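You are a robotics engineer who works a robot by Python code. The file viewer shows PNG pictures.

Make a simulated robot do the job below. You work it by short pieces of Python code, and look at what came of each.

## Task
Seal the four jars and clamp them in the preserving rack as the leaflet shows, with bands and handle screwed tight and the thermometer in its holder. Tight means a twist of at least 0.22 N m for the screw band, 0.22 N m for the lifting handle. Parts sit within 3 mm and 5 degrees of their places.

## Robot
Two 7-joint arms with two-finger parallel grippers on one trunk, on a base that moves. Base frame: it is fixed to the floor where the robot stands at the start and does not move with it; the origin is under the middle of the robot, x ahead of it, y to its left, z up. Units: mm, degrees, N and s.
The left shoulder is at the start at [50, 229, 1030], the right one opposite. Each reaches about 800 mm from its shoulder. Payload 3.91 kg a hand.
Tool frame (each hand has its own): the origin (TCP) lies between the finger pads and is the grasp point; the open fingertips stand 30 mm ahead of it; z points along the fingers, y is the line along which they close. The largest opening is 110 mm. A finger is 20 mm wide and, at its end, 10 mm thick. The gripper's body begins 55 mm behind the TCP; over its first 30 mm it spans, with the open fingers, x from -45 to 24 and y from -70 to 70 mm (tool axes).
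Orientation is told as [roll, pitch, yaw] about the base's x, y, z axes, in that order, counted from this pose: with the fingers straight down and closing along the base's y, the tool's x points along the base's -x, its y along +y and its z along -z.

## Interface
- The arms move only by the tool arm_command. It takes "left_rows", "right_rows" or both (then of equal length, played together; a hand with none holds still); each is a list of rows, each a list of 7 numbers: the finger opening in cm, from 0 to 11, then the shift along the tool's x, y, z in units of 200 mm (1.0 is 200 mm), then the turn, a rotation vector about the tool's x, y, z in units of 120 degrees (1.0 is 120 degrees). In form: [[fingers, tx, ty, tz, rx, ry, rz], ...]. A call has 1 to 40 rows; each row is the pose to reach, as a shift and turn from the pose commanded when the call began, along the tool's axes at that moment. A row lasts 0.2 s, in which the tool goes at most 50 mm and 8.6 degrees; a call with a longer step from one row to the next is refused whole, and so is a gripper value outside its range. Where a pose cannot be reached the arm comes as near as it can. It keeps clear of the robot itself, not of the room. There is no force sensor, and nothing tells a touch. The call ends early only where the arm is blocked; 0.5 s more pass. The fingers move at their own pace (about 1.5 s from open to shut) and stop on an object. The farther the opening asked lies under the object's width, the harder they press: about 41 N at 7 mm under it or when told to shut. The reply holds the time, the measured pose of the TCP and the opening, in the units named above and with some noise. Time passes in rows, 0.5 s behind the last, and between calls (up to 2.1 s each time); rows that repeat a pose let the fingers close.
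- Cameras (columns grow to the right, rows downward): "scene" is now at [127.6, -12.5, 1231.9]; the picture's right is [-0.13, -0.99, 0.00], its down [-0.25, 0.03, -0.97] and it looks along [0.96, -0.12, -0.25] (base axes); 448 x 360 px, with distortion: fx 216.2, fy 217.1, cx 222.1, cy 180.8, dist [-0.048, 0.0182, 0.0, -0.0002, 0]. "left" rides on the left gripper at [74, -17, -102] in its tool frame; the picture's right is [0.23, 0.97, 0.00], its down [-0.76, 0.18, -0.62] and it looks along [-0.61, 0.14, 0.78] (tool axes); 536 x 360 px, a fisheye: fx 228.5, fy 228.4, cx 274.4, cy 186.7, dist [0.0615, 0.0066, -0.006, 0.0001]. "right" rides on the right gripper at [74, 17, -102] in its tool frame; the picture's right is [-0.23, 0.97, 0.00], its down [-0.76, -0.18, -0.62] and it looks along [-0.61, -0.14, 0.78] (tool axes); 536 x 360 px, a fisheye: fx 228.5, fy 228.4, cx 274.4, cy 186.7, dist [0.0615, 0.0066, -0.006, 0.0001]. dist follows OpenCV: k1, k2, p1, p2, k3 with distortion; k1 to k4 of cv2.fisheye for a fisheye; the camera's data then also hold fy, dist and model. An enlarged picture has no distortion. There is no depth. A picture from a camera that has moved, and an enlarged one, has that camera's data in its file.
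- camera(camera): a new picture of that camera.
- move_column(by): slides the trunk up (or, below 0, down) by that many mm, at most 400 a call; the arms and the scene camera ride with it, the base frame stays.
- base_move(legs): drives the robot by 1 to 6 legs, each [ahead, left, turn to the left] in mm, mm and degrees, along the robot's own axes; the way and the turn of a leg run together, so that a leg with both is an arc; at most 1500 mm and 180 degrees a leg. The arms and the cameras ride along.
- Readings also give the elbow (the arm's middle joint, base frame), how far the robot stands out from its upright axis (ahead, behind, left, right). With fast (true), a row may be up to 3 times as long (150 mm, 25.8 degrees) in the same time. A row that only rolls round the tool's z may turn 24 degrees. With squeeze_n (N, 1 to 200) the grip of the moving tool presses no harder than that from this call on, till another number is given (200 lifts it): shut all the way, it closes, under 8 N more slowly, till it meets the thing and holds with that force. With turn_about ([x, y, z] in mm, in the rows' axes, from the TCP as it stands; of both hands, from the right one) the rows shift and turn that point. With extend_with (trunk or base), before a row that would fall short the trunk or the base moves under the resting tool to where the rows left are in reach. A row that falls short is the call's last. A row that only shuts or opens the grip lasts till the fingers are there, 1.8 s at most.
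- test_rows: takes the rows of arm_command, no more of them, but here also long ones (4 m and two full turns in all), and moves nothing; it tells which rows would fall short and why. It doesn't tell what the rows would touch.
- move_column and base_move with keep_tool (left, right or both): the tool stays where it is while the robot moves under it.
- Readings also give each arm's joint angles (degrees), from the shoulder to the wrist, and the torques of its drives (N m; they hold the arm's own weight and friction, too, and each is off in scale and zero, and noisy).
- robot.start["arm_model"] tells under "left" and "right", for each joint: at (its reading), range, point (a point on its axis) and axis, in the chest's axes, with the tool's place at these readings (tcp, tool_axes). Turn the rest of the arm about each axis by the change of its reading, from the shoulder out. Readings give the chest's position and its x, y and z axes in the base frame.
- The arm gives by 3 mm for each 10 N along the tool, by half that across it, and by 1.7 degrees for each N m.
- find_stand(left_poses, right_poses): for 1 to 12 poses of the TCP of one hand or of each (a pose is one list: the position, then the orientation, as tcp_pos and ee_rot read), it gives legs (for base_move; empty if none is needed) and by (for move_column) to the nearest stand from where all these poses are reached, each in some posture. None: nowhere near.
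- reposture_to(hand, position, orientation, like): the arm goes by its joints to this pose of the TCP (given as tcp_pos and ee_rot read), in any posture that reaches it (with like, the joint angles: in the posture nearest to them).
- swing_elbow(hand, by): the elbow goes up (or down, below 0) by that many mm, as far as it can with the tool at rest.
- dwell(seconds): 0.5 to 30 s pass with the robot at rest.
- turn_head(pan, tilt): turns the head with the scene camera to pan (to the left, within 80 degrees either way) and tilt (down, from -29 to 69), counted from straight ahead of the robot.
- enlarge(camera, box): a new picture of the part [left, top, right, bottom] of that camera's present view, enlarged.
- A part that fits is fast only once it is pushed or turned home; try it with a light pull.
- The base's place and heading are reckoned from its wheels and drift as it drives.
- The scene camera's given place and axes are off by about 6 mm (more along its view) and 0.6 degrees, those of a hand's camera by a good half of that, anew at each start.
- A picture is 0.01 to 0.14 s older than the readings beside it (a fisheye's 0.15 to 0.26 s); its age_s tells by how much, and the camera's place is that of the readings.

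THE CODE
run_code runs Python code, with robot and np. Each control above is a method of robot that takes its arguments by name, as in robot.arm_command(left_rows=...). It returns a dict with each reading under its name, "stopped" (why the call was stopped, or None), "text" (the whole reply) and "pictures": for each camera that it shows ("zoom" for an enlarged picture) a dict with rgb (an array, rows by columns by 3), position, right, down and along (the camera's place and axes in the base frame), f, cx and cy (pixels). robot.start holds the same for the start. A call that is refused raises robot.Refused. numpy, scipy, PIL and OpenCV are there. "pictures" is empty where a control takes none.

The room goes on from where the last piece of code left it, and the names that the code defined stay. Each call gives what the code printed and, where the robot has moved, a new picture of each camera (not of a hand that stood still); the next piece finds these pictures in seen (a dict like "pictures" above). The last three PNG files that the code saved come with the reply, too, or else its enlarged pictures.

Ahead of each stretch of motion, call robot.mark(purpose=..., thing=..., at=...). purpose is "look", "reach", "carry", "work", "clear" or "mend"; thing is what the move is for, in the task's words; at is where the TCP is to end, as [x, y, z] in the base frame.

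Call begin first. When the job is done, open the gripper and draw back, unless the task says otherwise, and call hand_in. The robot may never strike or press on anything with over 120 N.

Request:
begin()

```text
The code runs in /workdir/runs/start0.
time: 0.0
left_tcp_pos: [314.0, 159.8, 1172.8]
left_ee_rot: [0.1, 0.0, 0.1]
left_width: 110.0
left_joint angles: [138.7, 38.6, -86.2, 97.9, -43.9, 115.2, -108.4]
left_joint torques: [8.6, -1.34, 3.51, -3.43, -0.06, 0.1, 0.0]
left_elbow: [215.1, 409.1, 1222.8]
right_tcp_pos: [439.8, -180.7, 1125.7]
right_ee_rot: [0.0, 0.1, 0.0]
right_width: 110.1
right_joint angles: [124.0, 34.6, -86.6, 82.2, 116.7, -115.2, 54.5]
right_joint torques: [11.13, -1.41, 4.62, -3.5, 0.05, 0.06, 0.16]
right_elbow: [273.1, -387.8, 1180.7]
trunk travel left (down, up): [-250.0, 253.0]
robot x, y, heading: [-1.8, 4.6, -0.3]
stands out: [488.0, 295.0, 469.0, 453.0]
chest position: [0.1, 1.5, 1030.1]
chest axes: [[1.0, 0.0, 0.0], [0.0, 1.0, 0.0], [0.0, 0.0, 1.0]]
head pan, tilt: [-7.2, 14.3]
at 0 s; pictures: scene, right, left
```

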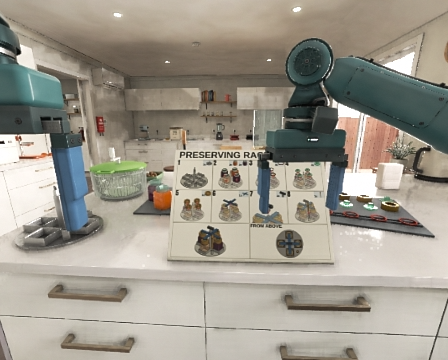

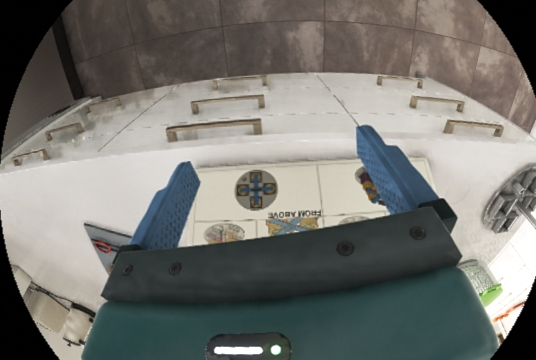

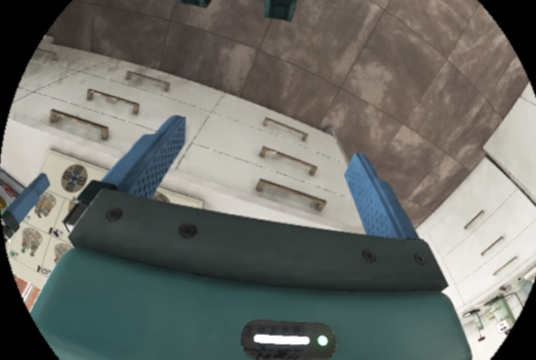

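```python
import json
print(robot.start.keys())
print(robot.start['text'][:200])
print(json.dumps(robot.start['arm_model'], default=lambda o: np.asarray(o).tolist()))
from PIL import Image
def save(p,name,scale=1):
    im=Image.fromarray(np.asarray(p['rgb']).astype(np.uint8))
    if scale!=1: im=im.resize((int(im.width*scale),int(im.height*scale)),Image.LANCZOS)
    im.save(name)
z=robot.enlarge(camera='scene',box=[160,140,345,270])
print({k:v for k,v in z['pictures']['zoom'].items() if k!='rgb'}, z['pictures']['zoom']['rgb'].shape)
z2=robot.enlarge(camera='scene',box=[0,150,180,270])
z3=robot.enlarge(camera='scene',box=[310,150,448,260])
```

```text
dict_keys(['stopped', 'text', 'time', 'left_tcp_pos', 'left_ee_rot', 'left_width', 'left_joint angles', 'left_joint torques', 'left_elbow', 'right_tcp_pos', 'right_ee_rot', 'right_width', 'right_joint angles', 'right_joint torques', 'right_elbow', 'trunk travel left (down, up)', 'robot x, y, heading', 'stands out', 'chest position', 'chest axes', 'head pan, tilt', 'pictures', 'arm_model'])
time: 0.0
left_tcp_pos: [314.0, 159.8, 1172.8]
left_ee_rot: [0.1, 0.0, 0.1]
left_width: 110.0
left_joint angles: [138.7, 38.6, -86.2, 97.9, -43.9, 115.2, -108.4]
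left_joint torques: [8.6, -1.34, 3.51,
{"left": {"at": [138.7, 38.57, -86.21, 97.86, -43.93, 115.16, -108.43], "range": [[-66.0, 170.0], [-23.0, 147.0], [-147.0, 147.0], [2.0, 144.0], [-164.0, 164.0], [-115.0, 115.0], [-172.0, 172.0]], "point": [[50.0, 164.6, 0.0], [50.0, 229.0, 0.0], [98.0, 287.0, 54.6], [217.2, 406.7, 192.3], [255.9, 334.5, 246.2], [314.5, 159.5, 333.1], [314.5, 159.5, 278.1]], "axis": [[0.0, -1.0, 0.0], [-0.7513, 0.0, 0.66], [-0.516, -0.6235, -0.5874], [0.7768, -0.0516, -0.6276], [-0.2871, 0.858, -0.4259], [0.9483, 0.3173, 0.0001], [-0.0004, 0.0007, 1.0]], "slides": [false, false, false, false, false, false, false], "tcp": [314.6, 159.4, 143.1], "tool_axes": [[-1.0, -0.0013, -0.0004], [-0.0013, 1.0, -0.0007], [0.0004, -0.0007, -1.0]]}, "right": {"at": [123.96, 34.6, -86.59, 82.19, 116.74, -115.17, 54.52], "range": [[-66.0, 170.0], [-23.0, 147.0], [-147.0, 147.0], [2.0, 144.0], [-164.0, 164.0], [-115.0, 115.0], [-172.0, 172.0]], "point": [[50.0, -164.6, 0.0], [50.0, -229.0, 0.0], [113.5, -281.8, 42.8], [270.4, -388.6, 149.9], [333.2, -331.3, 198.8], [440.4, -181.0, 285.5], [440.3, -180.9, 230.5]], "axis": [[0.0, -1.0, 0.0], [0.5587, 0.0, -0.8294], [0.6827, -0.5678, 0.4599], [-0.5857, -0.0489, 0.8091], [0.5256, 0.737, 0.425], [0.8146, -0.5801, -0.0015], [-0.0014, 0.0006, -1.0]], "slides": [false, false, false, false, false, false, false], "tcp": [440.1, -180.8, 95.5], "tool_axes": [[-1.0, -0.0004, 0.0014], [-0.0004, 1.0, 0.0006], [-0.0014, 0.0006, -1.0]]}}
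{'position': array([ 127.6,  -12.5, 1231.9]), 'right': array([-0.1256, -0.9921,  0.    ]), 'down': array([-0.2451,  0.031 , -0.969 ]), 'along': array([ 0.9613, -0.1217, -0.247 ]), 'f': 514.9, 'cx': 149.3, 'cy': 120.4, 'age_s': 0.021} (358, 448, 3)
at 0 s; pictures: 002_zoom.png, 003_zoom.png, 004_zoom.png
```

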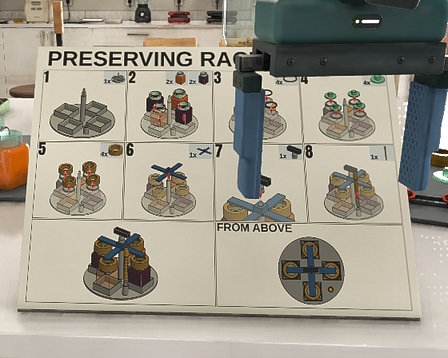

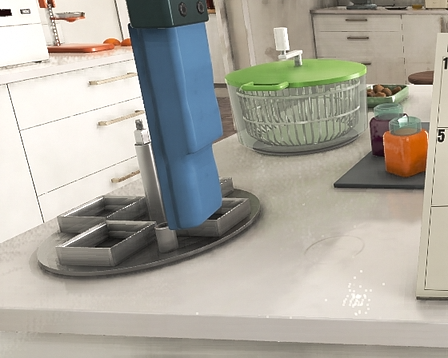

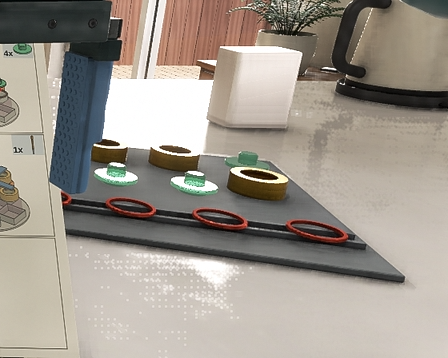

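```python
def zoom(cam,box,name=None,scale=2):
    z=robot.enlarge(camera=cam,box=box)['pictures']['zoom']
    if name: save(z,name,scale)
    return z
zs=[]
for i,b in enumerate([[174,162,220,200],[208,162,254,200],[248,160,294,198],[284,160,330,198],[172,193,218,231],[208,193,254,231],[248,193,294,231],[284,193,330,231],[180,221,240,263],[260,221,320,263]]):
    zs.append(zoom('scene',b))
print([z['rgb'].shape for z in zs])
def sheet(ims,name,cols=2,scale=1.5):
    ims=[Image.fromarray(np.asarray(i['rgb'] if isinstance(i,dict) else i).astype(np.uint8)) for i in ims]
    ims=[i.resize((int(i.width*scale),int(i.height*scale)),Image.LANCZOS) for i in ims]
    w=max(i.width for i in ims);h=max(i.height for i in ims)
    rows=(len(ims)+cols-1)//cols
    S=Image.new('RGB',(w*cols,h*rows))
    for k,i in enumerate(ims): S.paste(i,((k%cols)*w,(k//cols)*h))
    S.save(name)
sheet(zs[:4],'a.png');sheet(zs[4:8],'b.png');sheet(zs[8:],'c.png',scale=1.8)
```

```text
[(358, 448, 3), (358, 448, 3), (358, 448, 3), (358, 448, 3), (358, 448, 3), (358, 448, 3), (358, 448, 3), (358, 448, 3), (358, 448, 3), (358, 448, 3)]
at 0 s; pictures: a.png, b.png, c.png
```

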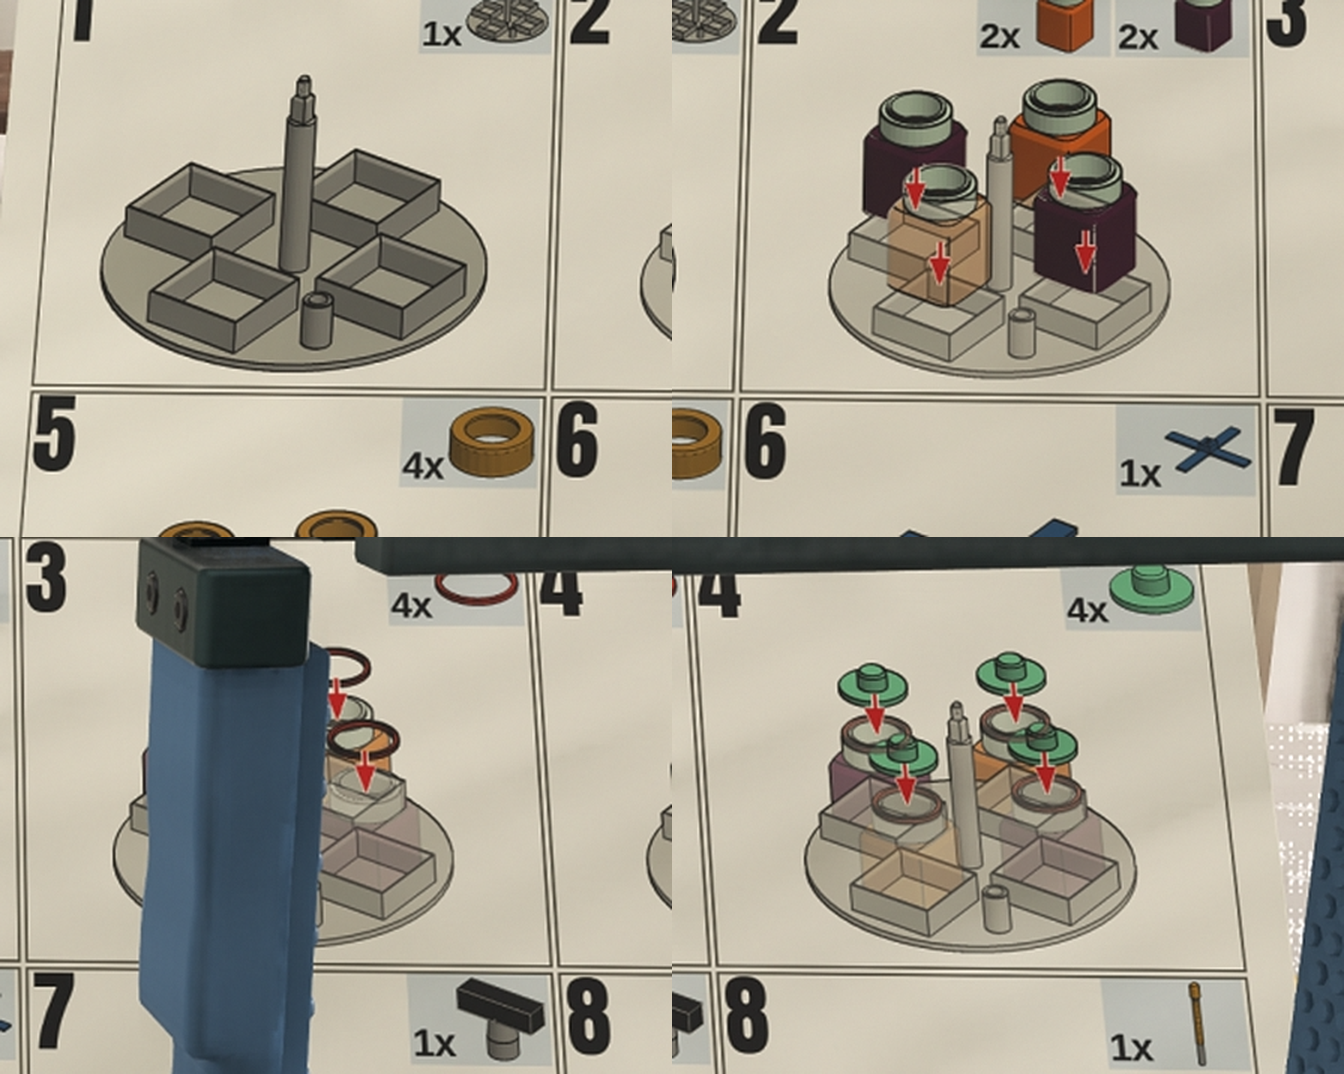

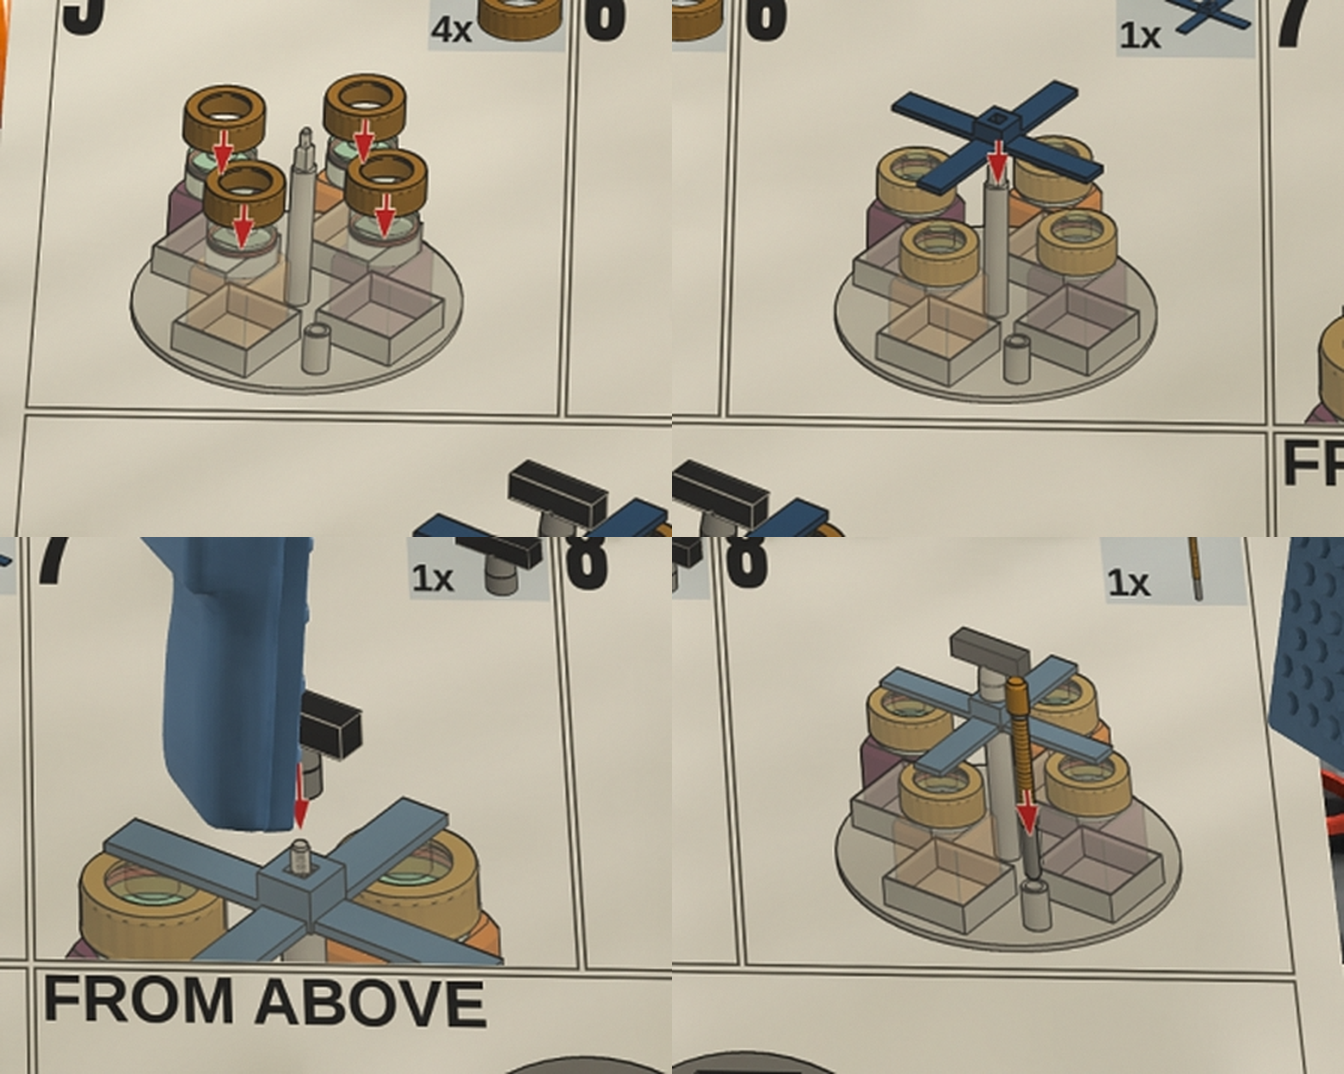

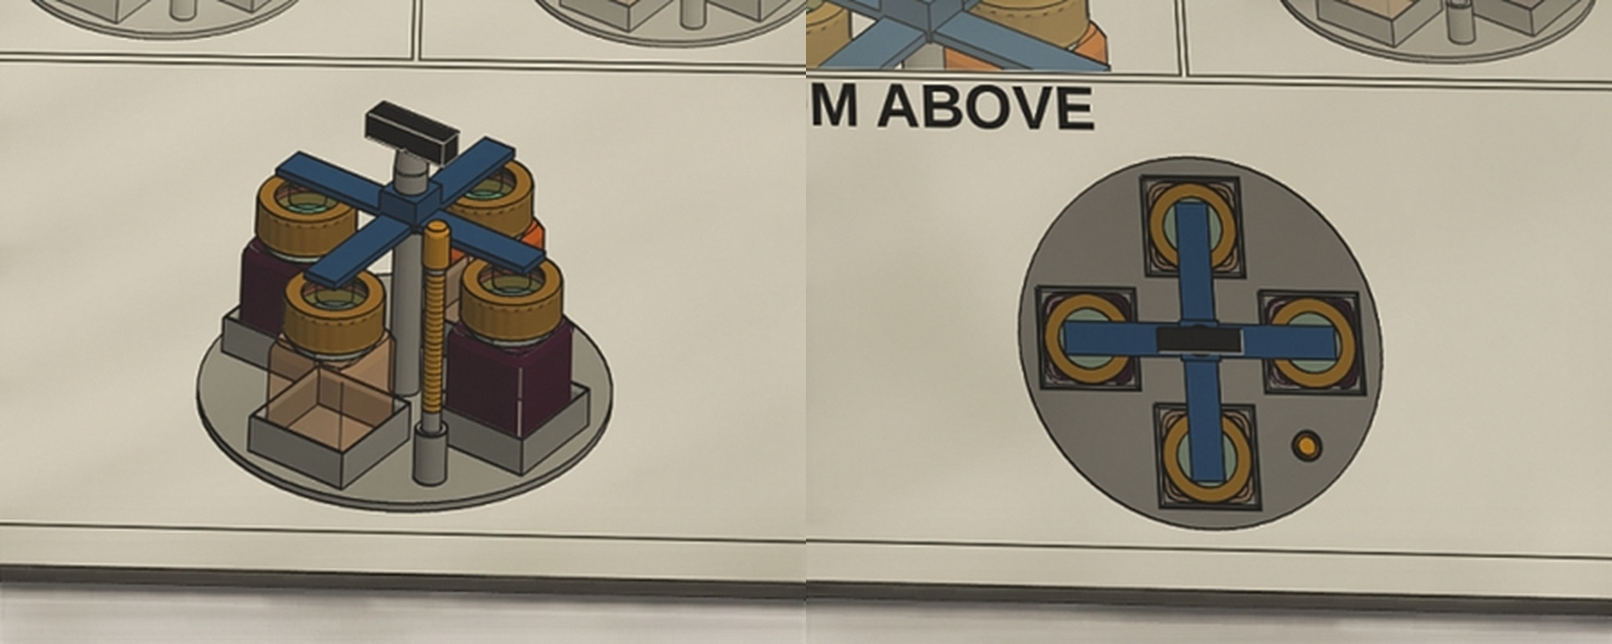

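```python
import cv2
from scipy.spatial.transform import Rotation as Rot
for c in ['scene','left','right']:
    p=robot.start['pictures'][c]
    print(c,{k:v for k,v in p.items() if k!='rgb'})
def camR(p): return np.array([p['right'],p['down'],p['along']],float).T
def Kof(p): return np.array([[p['f'],0,p['cx']],[0,p.get('fy',p['f']),p['cy']],[0,0,1.]])
def ray(p,uv):
    uv=np.asarray(uv,float).reshape(-1,1,2)
    K=Kof(p)
    if p.get('dist') is None:
        n=np.stack([(uv[:,0,0]-K[0,2])/K[0,0],(uv[:,0,1]-K[1,2])/K[1,1]],1)
        d=np.c_[n,np.ones(len(n))]
    elif 'fish' in str(p.get('model')):
        n=np.stack([(uv[:,0,0]-K[0,2])/K[0,0],(uv[:,0,1]-K[1,2])/K[1,1]],1)
        td=np.linalg.norm(n,axis=1);k=p['dist'];t=td.copy()
        for _ in range(20):
            f=t*(1+k[0]*t**2+k[1]*t**4+k[2]*t**6+k[3]*t**8)-td
            t-=f/(1+3*k[0]*t**2+5*k[1]*t**4+7*k[2]*t**6+9*k[3]*t**8)
        s=np.sin(t)/np.maximum(td,1e-9)
        d=np.c_[n*s[:,None],np.cos(t)]
    else:
        n=cv2.undistortPoints(uv,K,np.array(p['dist'],float))[:,0]
        d=np.c_[n,np.ones(len(n))]
    d=d@camR(p).T
    d/=np.linalg.norm(d,axis=1)[:,None]
    return d if len(d)>1 else d[0]
def proj(p,X):
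    X=np.asarray(X,float);one=X.ndim==1;X=X.reshape(-1,3)
    c=(X-np.array(p['position']))@camR(p);K=Kof(p)
    if p.get('dist') is None: n=c[:,:2]/c[:,2:]
    elif 'fish' in str(p.get('model')):
        r=np.linalg.norm(c[:,:2],axis=1);t=np.arctan2(r,c[:,2]);k=p['dist']
        td=t*(1+k[0]*t**2+k[1]*t**4+k[2]*t**6+k[3]*t**8)
        n=c[:,:2]*(td/np.maximum(r,1e-9))[:,None]
    else:
        n=c[:,:2]/c[:,2:];k=p['dist'];r2=(n**2).sum(1)
        g=1+k[0]*r2+k[1]*r2**2+k[4]*r2**3
        n=np.c_[n[:,0]*g+2*k[2]*n[:,0]*n[:,1]+k[3]*(r2+2*n[:,0]**2),n[:,1]*g+k[2]*(r2+2*n[:,1]**2)+2*k[3]*n[:,0]*n[:,1]]
    uv=n*[K[0,0],K[1,1]]+K[:2,2]
    return uv[0] if one else uv
def onz(p,uv,z):
    d=ray(p,uv);o=np.array(p['position'],float)
    if d.ndim==1: return o+d*(z-o[2])/d[2]
    return o+d*((z-o[2])/d[:,2])[:,None]
def tri(obs):
    A=np.zeros((3,3));b=np.zeros(3);L=[]
    for p,uv in obs:
        d=ray(p,uv);o=np.array(p['position'],float);M=np.eye(3)-np.outer(d,d);A+=M;b+=M@o;L.append((M,o))
    X=np.linalg.solve(A,b)
    return X,[round(float(np.linalg.norm(M@(X-o))),1) for M,o in L]
np.set_printoptions(precision=1,suppress=True,linewidth=150)
S=robot.start['pictures']
print(tri([(S['scene'],(333,263)),(S['right'],(192,162))]))
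print(tri([(S['scene'],(167,260)),(S['right'],(427,157))]))
print(tri([(S['scene'],(289.5,243)),(S['right'],(256,189)),(S['left'],(74,179))]))
a=zoom('right',[440,130,536,260]);b=zoom('right',[40,190,160,310]);
sheet([a,b],'a.png')
save(S['scene'],'b.png',3)
```

```text
scene {'position': array([ 127.6,  -12.5, 1231.9]), 'right': array([-0.1256, -0.9921,  0.    ]), 'down': array([-0.2451,  0.031 , -0.969 ]), 'along': array([ 0.9613, -0.1217, -0.247 ]), 'f': 216.2, 'cx': 222.1, 'cy': 180.8, 'fy': 217.1, 'dist': array([-0.048 ,  0.0182,  0.    , -0.0002,  0.    ]), 'model': 'radial', 'age_s': 0.021}
left {'position': array([ 241.7,  142.1, 1273.8]), 'right': array([-2.277e-01,  9.738e-01,  1.000e-04]), 'down': array([0.7615, 0.1781, 0.6232]), 'along': array([ 0.6068,  0.142 , -0.7821]), 'f': 228.5, 'cx': 274.4, 'cy': 186.7, 'fy': 228.4, 'dist': array([ 0.0615,  0.0066, -0.006 ,  0.0001]), 'model': 'fisheye', 'age_s': 0.205}
right {'position': array([ 367.3, -162.8, 1227.6]), 'right': array([ 2.268e-01,  9.739e-01, -1.000e-04]), 'down': array([ 0.7623, -0.1776,  0.6223]), 'along': array([ 0.6061, -0.1412, -0.7828]), 'f': 228.5, 'cx': 274.4, 'cy': 186.7, 'fy': 228.4, 'dist': array([ 0.0615,  0.0066, -0.006 ,  0.0001]), 'model': 'fisheye', 'age_s': 0.185}
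(array([ 524.3, -330.3,  924. ]), [5.8, 5.8])
(array([607.6,  64.6, 911.4]), [0.2, 0.2])
(array([ 576.9, -239.6,  951.5]), [2.9, 2.4, 3.7])
at 0 s; pictures: a.png, b.png
```

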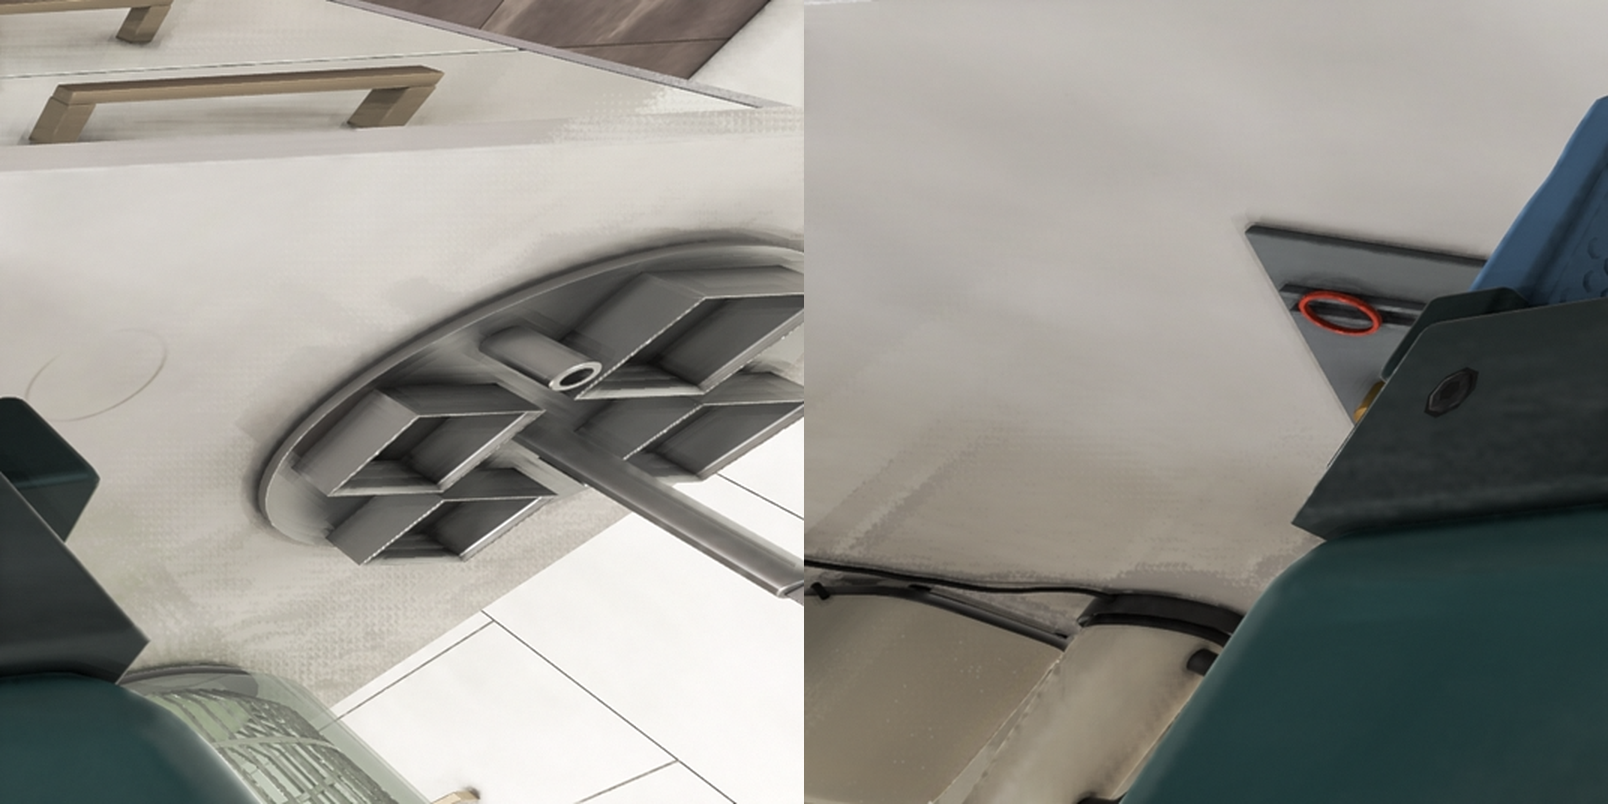

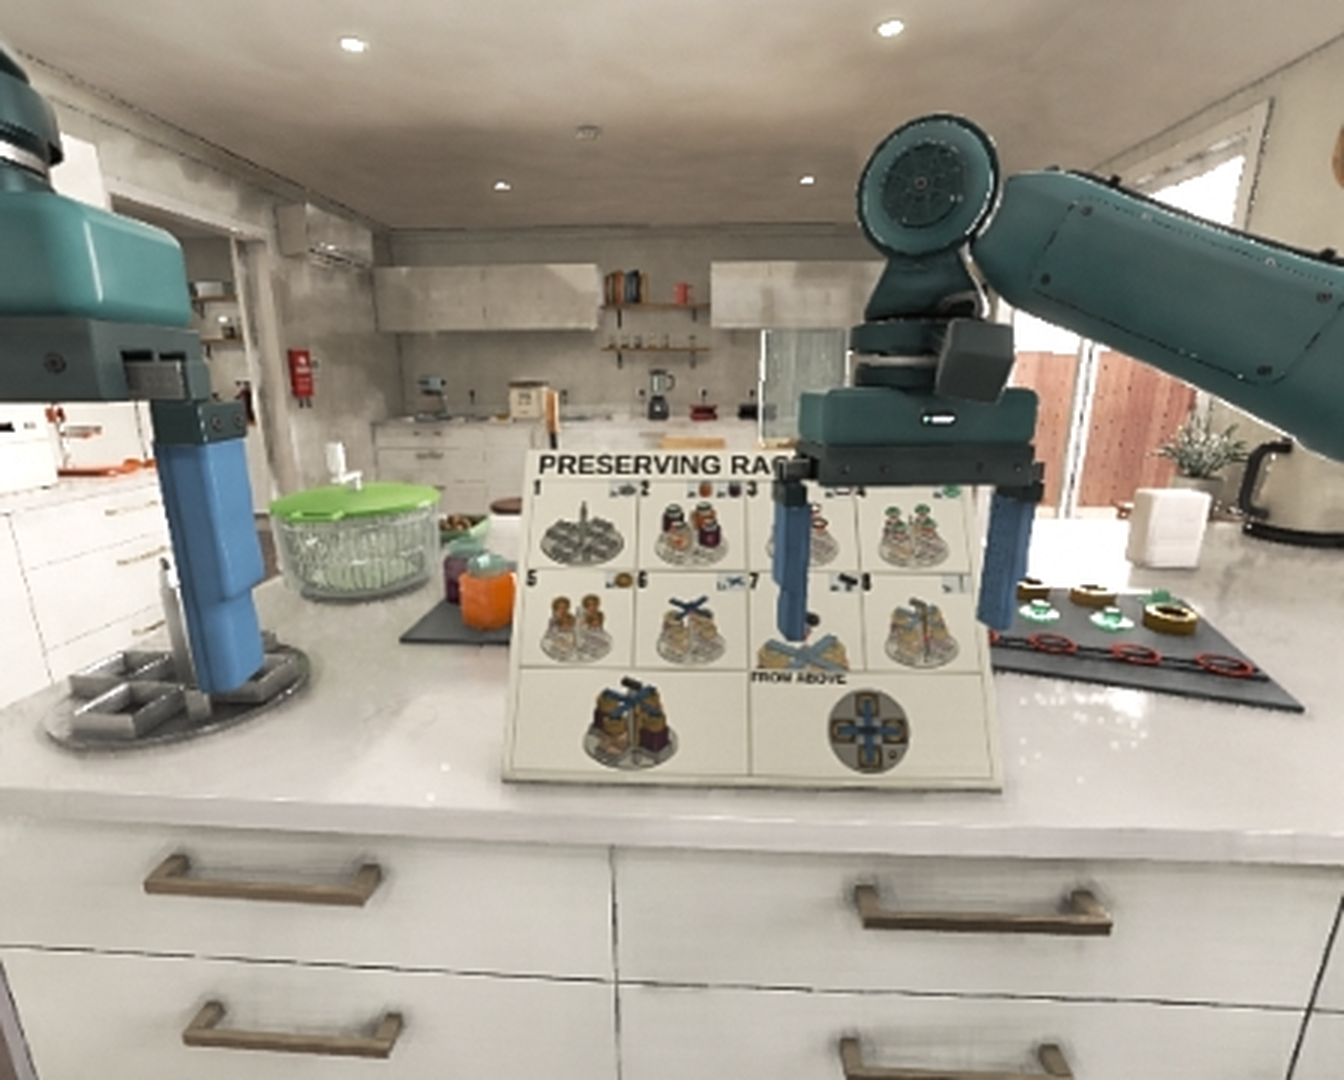

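```python
s=S['scene']
for n,uv in dict(edgeL=(0,262),edgeM=(200,273),edgeR=(446,279),leafL=(167,260),leafR=(333,263),rackL=(14,240),rackR=(104,219),rackC=(60,232),matL=(133,213),jar=(163,208),matR=(435,237),ring1=(409,222),ring2=(379,219),ring3=(351,215),band=(390,209),matRb=(393,197),spinner=(122,197),box=(388,189)).items():
    print(n,onz(s,uv,915))
print(onz(S['right'],[(60,163),(100,156),(250,140),(400,139),(500,143)],915))
print(robot.start['text'])
```

```text
edgeL [637.7 468.1 915. ]
edgeM [543.7 -15.5 915. ]
edgeR [ 450.2 -541.8  915. ]
leafL [601.8  63.5 915. ]
leafR [ 537.  -333.1  915. ]
rackL [748.1 519.1 915. ]
rackR [872.6 314.6 915. ]
rackC [785.5 413.9 915. ]
matL [917.4 226.2 915. ]
jar [956.5 120.2 915. ]
matR [ 608.7 -715.3  915. ]
ring1 [ 710.2 -737.6  915. ]
ring2 [ 747.3 -653.7  915. ]
ring3 [ 794.1 -578.3  915. ]
band [ 826.2 -777.   915. ]
matRb [ 957.4 -923.5  915. ]
spinner [1119.4  328.6  915. ]
box [ 1078. -1015.   915.]
[[ 445.7 -642.3  915. ]
 [ 465.  -518.   915. ]
 [ 512.4 -234.7  915. ]
 [ 558.9    2.9  915. ]
 [ 602.8  248.3  915. ]]
time: 0.0
left_tcp_pos: [314.0, 159.8, 1172.8]
left_ee_rot: [0.1, 0.0, 0.1]
left_width: 110.0
left_joint angles: [138.7, 38.6, -86.2, 97.9, -43.9, 115.2, -108.4]
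left_joint torques: [8.6, -1.34, 3.51, -3.43, -0.06, 0.1, 0.0]
left_elbow: [215.1, 409.1, 1222.8]
right_tcp_pos: [439.8, -180.7, 1125.7]
right_ee_rot: [0.0, 0.1, 0.0]
right_width: 110.1
right_joint angles: [124.0, 34.6, -86.6, 82.2, 116.7, -115.2, 54.5]
right_joint torques: [11.13, -1.41, 4.62, -3.5, 0.05, 0.06, 0.16]
right_elbow: [273.1, -387.8, 1180.7]
trunk travel left (down, up): [-250.0, 253.0]
robot x, y, heading: [-1.8, 4.6, -0.3]
stands out: [488.0, 295.0, 469.0, 453.0]
chest position: [0.1, 1.5, 1030.1]
chest axes: [[1.0, 0.0, 0.0], [0.0, 1.0, 0.0], [0.0, 0.0, 1.0]]
head pan, tilt: [-7.2, 14.3]
at 0 s; pictures: none, as the robot has not moved
```

```python
robot.mark(purpose='look',thing='the parts behind the leaflet',at=[440,-181,1370])
r=robot.move_column(by=245)
print(r['text'])
r=robot.turn_head(pan=-10,tilt=30)
print(r['text'])
p1=robot.camera(camera='scene')['pictures']['scene']
save(p1,'a.png',3)
```

```text
time: 3.6
left_tcp_pos: [314.4, 159.5, 1416.3]
left_ee_rot: [0.0, 0.0, 0.1]
left_width: 110.0
left_joint angles: [138.7, 38.5, -86.1, 97.7, -43.9, 115.3, -108.4]
left_joint torques: [9.27, -1.93, 3.73, -3.6, -0.06, 0.2, -0.04]
left_elbow: [216.7, 409.3, 1466.4]
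right_tcp_pos: [440.7, -180.6, 1369.2]
right_ee_rot: [0.0, 0.1, 0.0]
right_width: 110.1
right_joint angles: [123.9, 34.5, -86.4, 82.0, 116.7, -115.4, 54.5]
right_joint torques: [11.74, -1.55, 4.77, -3.38, 0.1, -0.03, 0.1]
right_elbow: [270.8, -388.1, 1424.7]
trunk travel left (down, up): [-495.0, 8.0]
robot x, y, heading: [-1.8, 4.6, -0.3]
stands out: [488.0, 295.0, 469.0, 453.0]
chest position: [-0.6, 0.1, 1273.2]
chest axes: [[1.0, 0.0, 0.0], [0.0, 1.0, 0.0], [0.0, 0.0, 1.0]]
head pan, tilt: [-7.2, 14.3]
time: 4.8
left_tcp_pos: [314.6, 159.5, 1416.8]
left_ee_rot: [0.1, 0.0, 0.1]
left_width: 110.0
left_joint angles: [138.7, 38.5, -86.1, 97.6, -43.9, 115.4, -108.5]
left_joint torques: [8.8, -1.57, 3.51, -3.32, -0.01, 0.16, 0.02]
left_elbow: [220.0, 404.7, 1467.5]
right_tcp_pos: [440.6, -180.5, 1369.6]
right_ee_rot: [0.0, 0.1, 0.0]
right_width: 110.1
right_joint angles: [124.0, 34.5, -86.3, 82.0, 116.7, -115.4, 54.5]
right_joint torques: [11.03, -1.24, 4.72, -2.97, 0.15, 0.05, 0.15]
right_elbow: [270.8, -388.1, 1424.7]
trunk travel left (down, up): [-495.0, 8.0]
robot x, y, heading: [-1.8, 4.6, -0.3]
stands out: [488.0, 295.0, 469.0, 453.0]
chest position: [-0.7, 0.1, 1273.3]
chest axes: [[1.0, 0.0, 0.0], [0.0, 1.0, 0.0], [0.0, 0.0, 1.0]]
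head pan, tilt: [-10.0, 29.9]
at 5 s; pictures: scene, right, left, a.png
```

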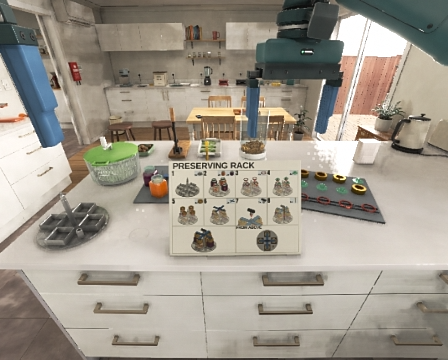

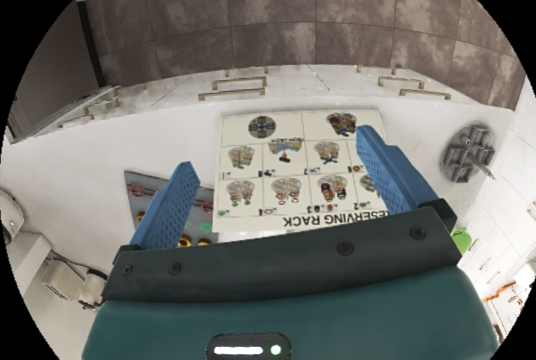

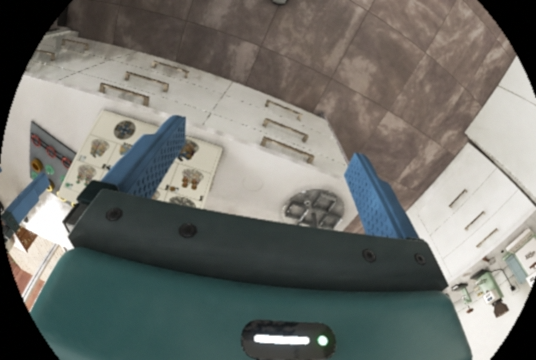

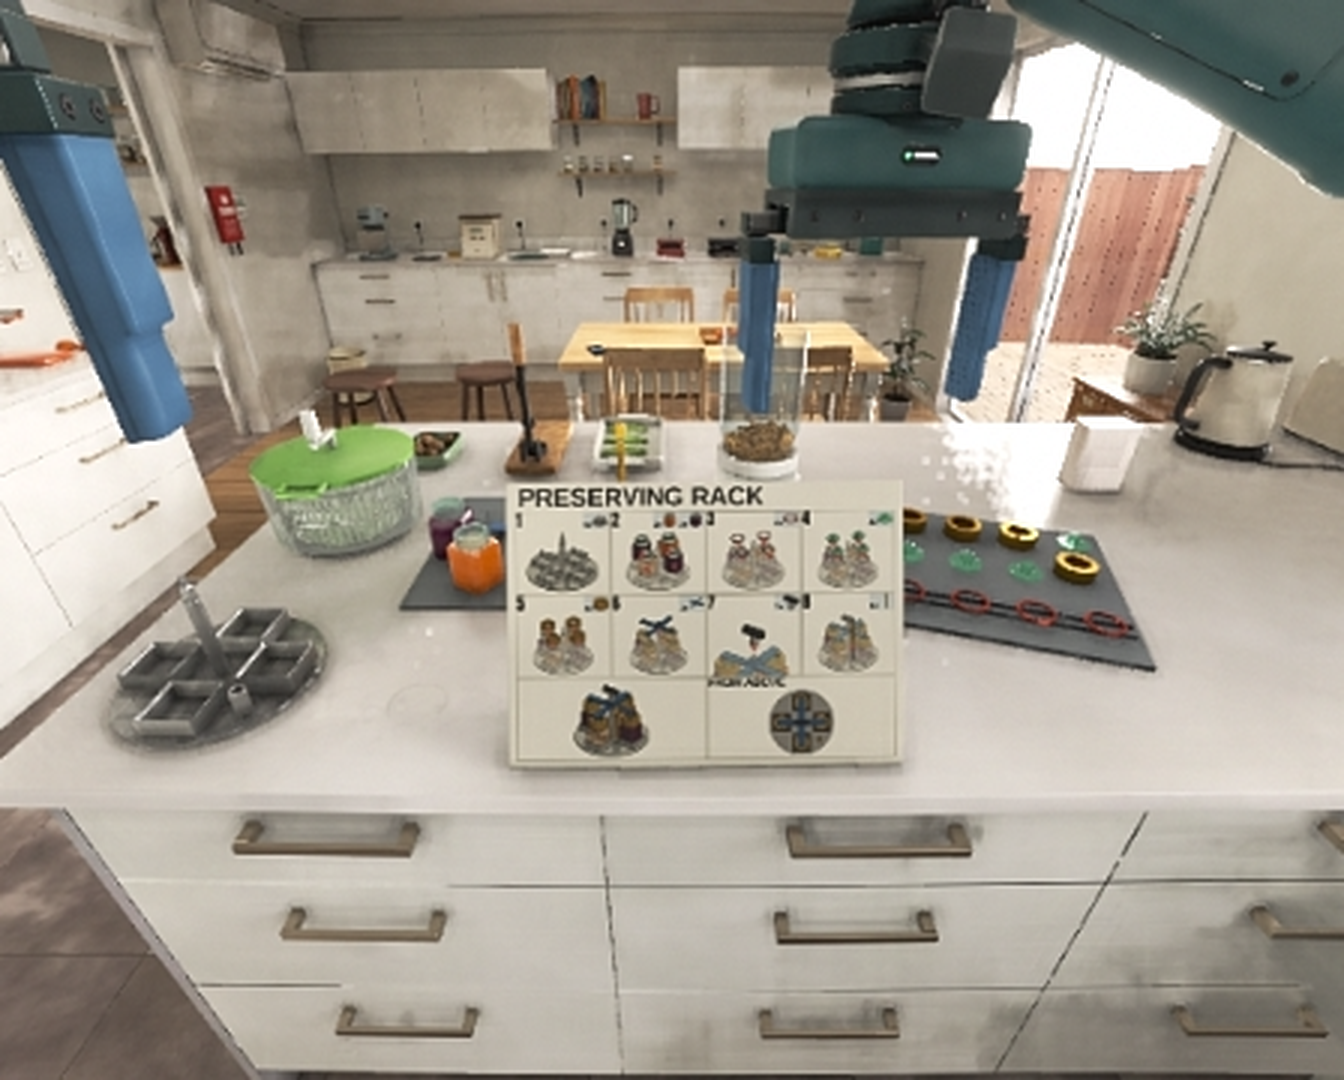

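```python
s0=S['scene'];s1=p1
P=lambda x,y:((x+.5)/3-.5,(y+.5)/3-.5)
for n,a,b in [('leafL',P(502,780),P(510,766)),('leafR',P(1001,789),P(903,762)),('leafTL',P(528,450),P(506,481)),('matL',P(400,638),P(401,606)),('matR',P(1303,709),P(1154,668)),('post',P(164,559),P(183,578)),('ring',P(1225,665),P(1107,625)),('band',P(1169,612),P(1076,563))]:
    print(n,*tri([(s0,a),(s1,b)]))
z1=zoom('scene',[28,185,118,257]);z2=zoom('scene',[128,135,218,207]);z3=zoom('scene',[296,155,392,232]);z4=zoom('scene',[232,172,272,200]);z5=zoom('scene',[232,200,272,230]);z6=zoom('scene',[202,166,242,198])
sheet([z1,z2],'a.png',scale=1.8);sheet([z3,z4,z5,z6],'b.png',scale=1.6)
```

```text
leafL [618.8  65.6 904.7] [0.6, 0.6]
leafR [ 552.5 -347.9  903.1] [1.4, 1.4]
leafTL [ 768.2   42.4 1164.5] [0.1, 0.1]
matL [929.2 228.1 913.1] [1.4, 1.4]
matR [ 629.5 -740.2  905.4] [0.4, 0.4]
post [ 811.7  418.7 1056.5] [1.0, 1.0]
ring [ 704.4 -726.8  920.6] [0.7, 0.7]
band [ 835.9 -780.   933.7] [0.4, 0.4]
at 5 s; pictures: a.png, b.png
```

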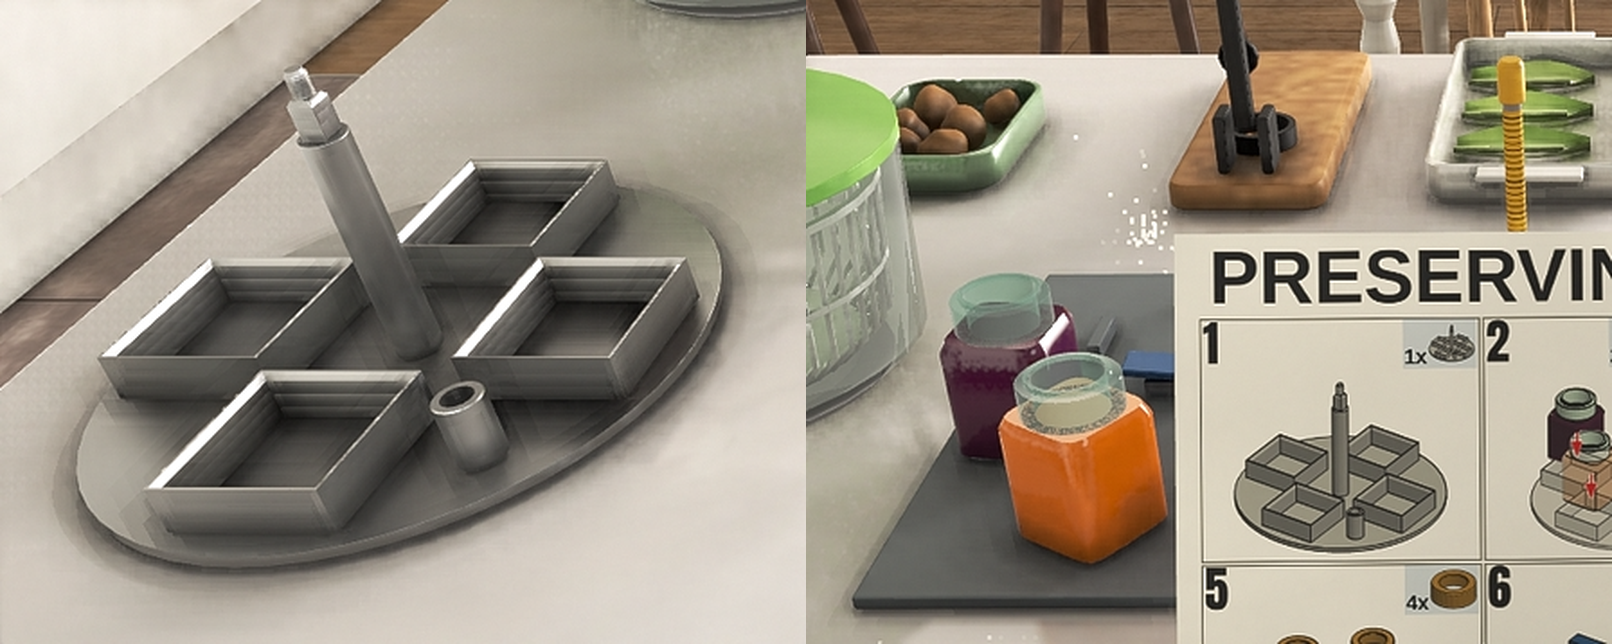

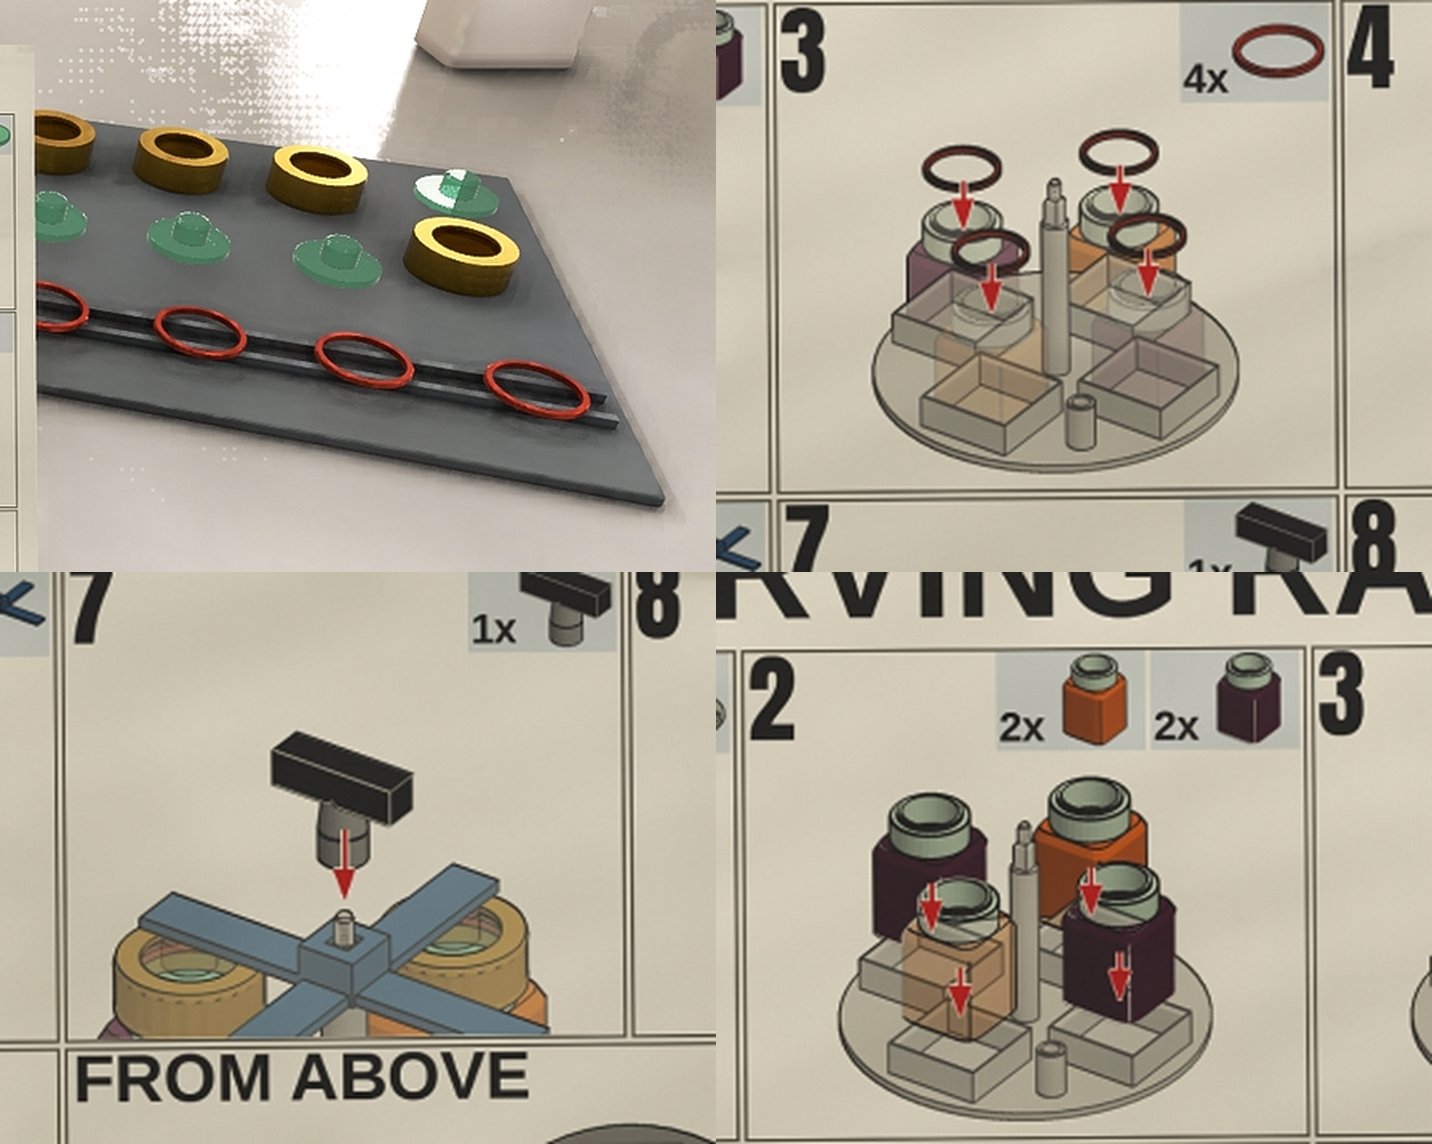

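```python
import time
A=np.radians(-10);
CU=np.array([np.cos(A),np.sin(A),0]);CV=np.array([-np.sin(A),np.cos(A),0])
def uvz(X): X=np.asarray(X,float); return np.stack([X@CU,X@CV,X[...,2]],-1)
def xyz(u,v,z): return u*CU+v*CV+np.array([0,0,z])
for n,uv in dict(e1=P(0,790),e2=P(600,792),e3=P(1340,790),left1=P(0,765),left2=P(250,527),back1=P(470,421),back2=P(1050,423),matL1=P(401,606),matL2=P(450,498),matR1=P(1154,668),matR2=P(1097,532),spinner=P(350,555),lcab=P(215,545)).items():
    print(n,uvz(onz(s1,uv,900)))
print('floor', uvz(onz(s1,[P(215,545),P(0,735),P(260,1068),P(1000,1072)],60)))
for n,uv,z in [('ring',(1107,625),920),('ring',(1037,612),920),('ring',(971,601),920),('ring',(908,591),920),('lid',(1026,573),912),('lid',(965,561),912),('lid',(908,552),912),('lid',(1073,542),912),('band',(1076,563),930),('band',(1018,530),930),('band',(962,522),930),('band',(908,515),930),('jarO',(470,533),1000),('jarP',(449,506),1000),('thermo',(621,425),1050)]:
    print(n,uvz(onz(s1,P(*uv),z)))
for nm,pos in [('lid',xyz(1050,-650,930)),('jar',xyz(950,290,990)),('rack',xyz(727,553,1000))]:
    for h in ['left','right']:
        try:
            r=robot.find_stand(**{h+'_poses':[list(pos)+[0,0,-10]]})
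            print(nm,h,r['text'])
        except Exception as e: print(e)
print(r.keys())
```

```text
e1 [564.4 700.  900. ]
e2 [569.3  73.7 900. ]
e3 [ 563.8 -696.7  900. ]
left1 [596.7 729.6 900. ]
left2 [1136.4  757.5  900. ]
back1 [1697.4  505.2  900. ]
back2 [1691.8 -974.7  900. ]
matL1 [894.5 394.1 900. ]
matL2 [1253.1  426.1  900. ]
matR1 [ 755.  -625.5  900. ]
matR2 [1117.5 -761.1  900. ]
spinner [1038.8  531.6  900. ]
lcab [1071.8  782.8  900. ]
floor [[2523.  1974.3   60. ]
 [1428.1 1938.7   60. ]
 [ 639.6  742.4   60. ]
 [ 634.1 -595.2   60. ]]
ring [ 820.2 -594.7  920. ]
ring [ 850.9 -512.1  920. ]
ring [ 878.1 -429.1  920. ]
ring [ 903.8 -346.2  920. ]
lid [ 964.2 -553.5  912. ]
lid [1000.  -471.1  912. ]
lid [1028.2 -387.9  912. ]
lid [1060.9 -682.   912. ]
band [ 964.3 -627.8  930. ]
band [1069.9 -586.1  930. ]
band [1098.2 -501.2  930. ]
band [1123.9 -415.6  930. ]
jarO [ 933.2  287.1 1000. ]
jarP [1019.1  342.7 1000. ]
thermo [1243.    88.1 1050. ]
lid left legs: [[150.0, -600.0, 0.0], [0.0, 0.0, -90.0]]
by: -100.0
lid right legs: [[150.0, -600.0, 0.0], [0.0, 0.0, 60.0]]
by: -100.0
jar left legs: [[225.0, 75.0, 0.0], [0.0, 0.0, -60.0]]
by: -100.0
jar right legs: [[300.0, 375.0, 0.0], [0.0, 0.0, 60.0]]
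by: -100.0
rack left legs: [[225.0, 150.0, 0.0], [0.0, 0.0, -15.0]]
by: 0.0
rack right legs: [[300.0, 375.0, 0.0], [0.0, 0.0, 15.0]]
by: 0.0
dict_keys(['stopped', 'text', 'legs', 'by', 'pictures'])
at 5 s; pictures: scene
```

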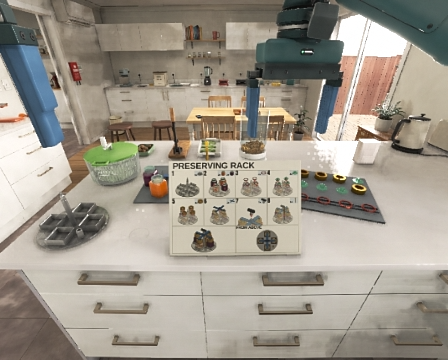

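```python
print(onz(S['left'],[(185,3),(208,6),(265,18),(293,20)],150),onz(S['left'],[(185,3),(208,6),(265,18),(293,20)],0))
save(S['left'],'a.png',2.5)
a=zoom('left',[200,0,360,107],'b.png')
AM=robot.start['arm_model']
def rotv(a,t):
    a=np.asarray(a,float);a=a/np.linalg.norm(a);K=np.array([[0,-a[2],a[1]],[a[2],0,-a[0]],[-a[1],a[0],0]])
    return np.eye(3)+np.sin(t)*K+(1-np.cos(t))*K@K
def fk(h,q,full=False):
    m=AM[h];R=np.eye(3);t=np.zeros(3);pts=[];axs=[]
    for i in range(7):
        p=np.array(m['point'][i]);a=np.array(m['axis'][i]);a=a/np.linalg.norm(a)
        pts.append(R@p+t);axs.append(R@a)
        Ri=rotv(a,np.radians(q[i]-m['at'][i]))
        t=t+R@(p-Ri@p);R=R@Ri
    pos=R@np.array(m['tcp'])+t;T=R@np.array(m['tool_axes']).T
    return (pos,T,np.array(pts),np.array(axs)) if full else (pos,T)
for h in ['left','right']:
    o=fk(h,[0,0,0,0,0,0,0],True);print(h,o[0]);print(np.round(o[1],2).tolist());print(o[2]);print(np.round(o[3],2).tolist())
```

```text
[[ 189.7 -276.9  150. ]
 [ 192.9 -168.3  150. ]
 [ 204.1   91.2  150. ]
 [ 184.   212.5  150. ]] [[ 182.8 -332.9    0. ]
 [ 186.3 -209.8    0. ]
 [ 199.1   84.4    0. ]
 [ 176.3  221.9    0. ]]
left [  50.1  229.  -800. ]
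[[-1.0, -0.0, -0.0], [-0.0, 1.0, 0.0], [0.0, 0.0, -1.0]]
[[  50.   164.6    0. ]
 [  50.   229.     0. ]
 [  50.   229.   -93. ]
 [  70.   229.  -310. ]
 [  50.1  229.1 -406. ]
 [  50.   229.  -610. ]
 [  50.1  229.  -665. ]]
[[0.0, -1.0, 0.0], [1.0, 0.0, 0.0], [-0.0, -0.0, 1.0], [-0.0, -1.0, -0.0], [0.0, -0.0, 1.0], [-0.0, -1.0, -0.0], [0.0, -0.0, 1.0]]
right [  50.2 -228.8 -800. ]
[[-1.0, -0.0, 0.0], [-0.0, 1.0, 0.0], [-0.0, 0.0, -1.0]]
[[  50.  -164.6    0. ]
 [  50.  -229.     0. ]
 [  50.  -229.   -93. ]
 [  70.  -228.9 -310. ]
 [  50.1 -228.9 -406. ]
 [  50.1 -228.9 -610. ]
 [  50.2 -228.9 -665. ]]
[[0.0, -1.0, 0.0], [-1.0, 0.0, -0.0], [0.0, 0.0, -1.0], [0.0, -1.0, -0.0], [0.0, 0.0, -1.0], [0.0, -1.0, -0.0], [0.0, 0.0, -1.0]]
at 5 s; pictures: a.png, b.png
```

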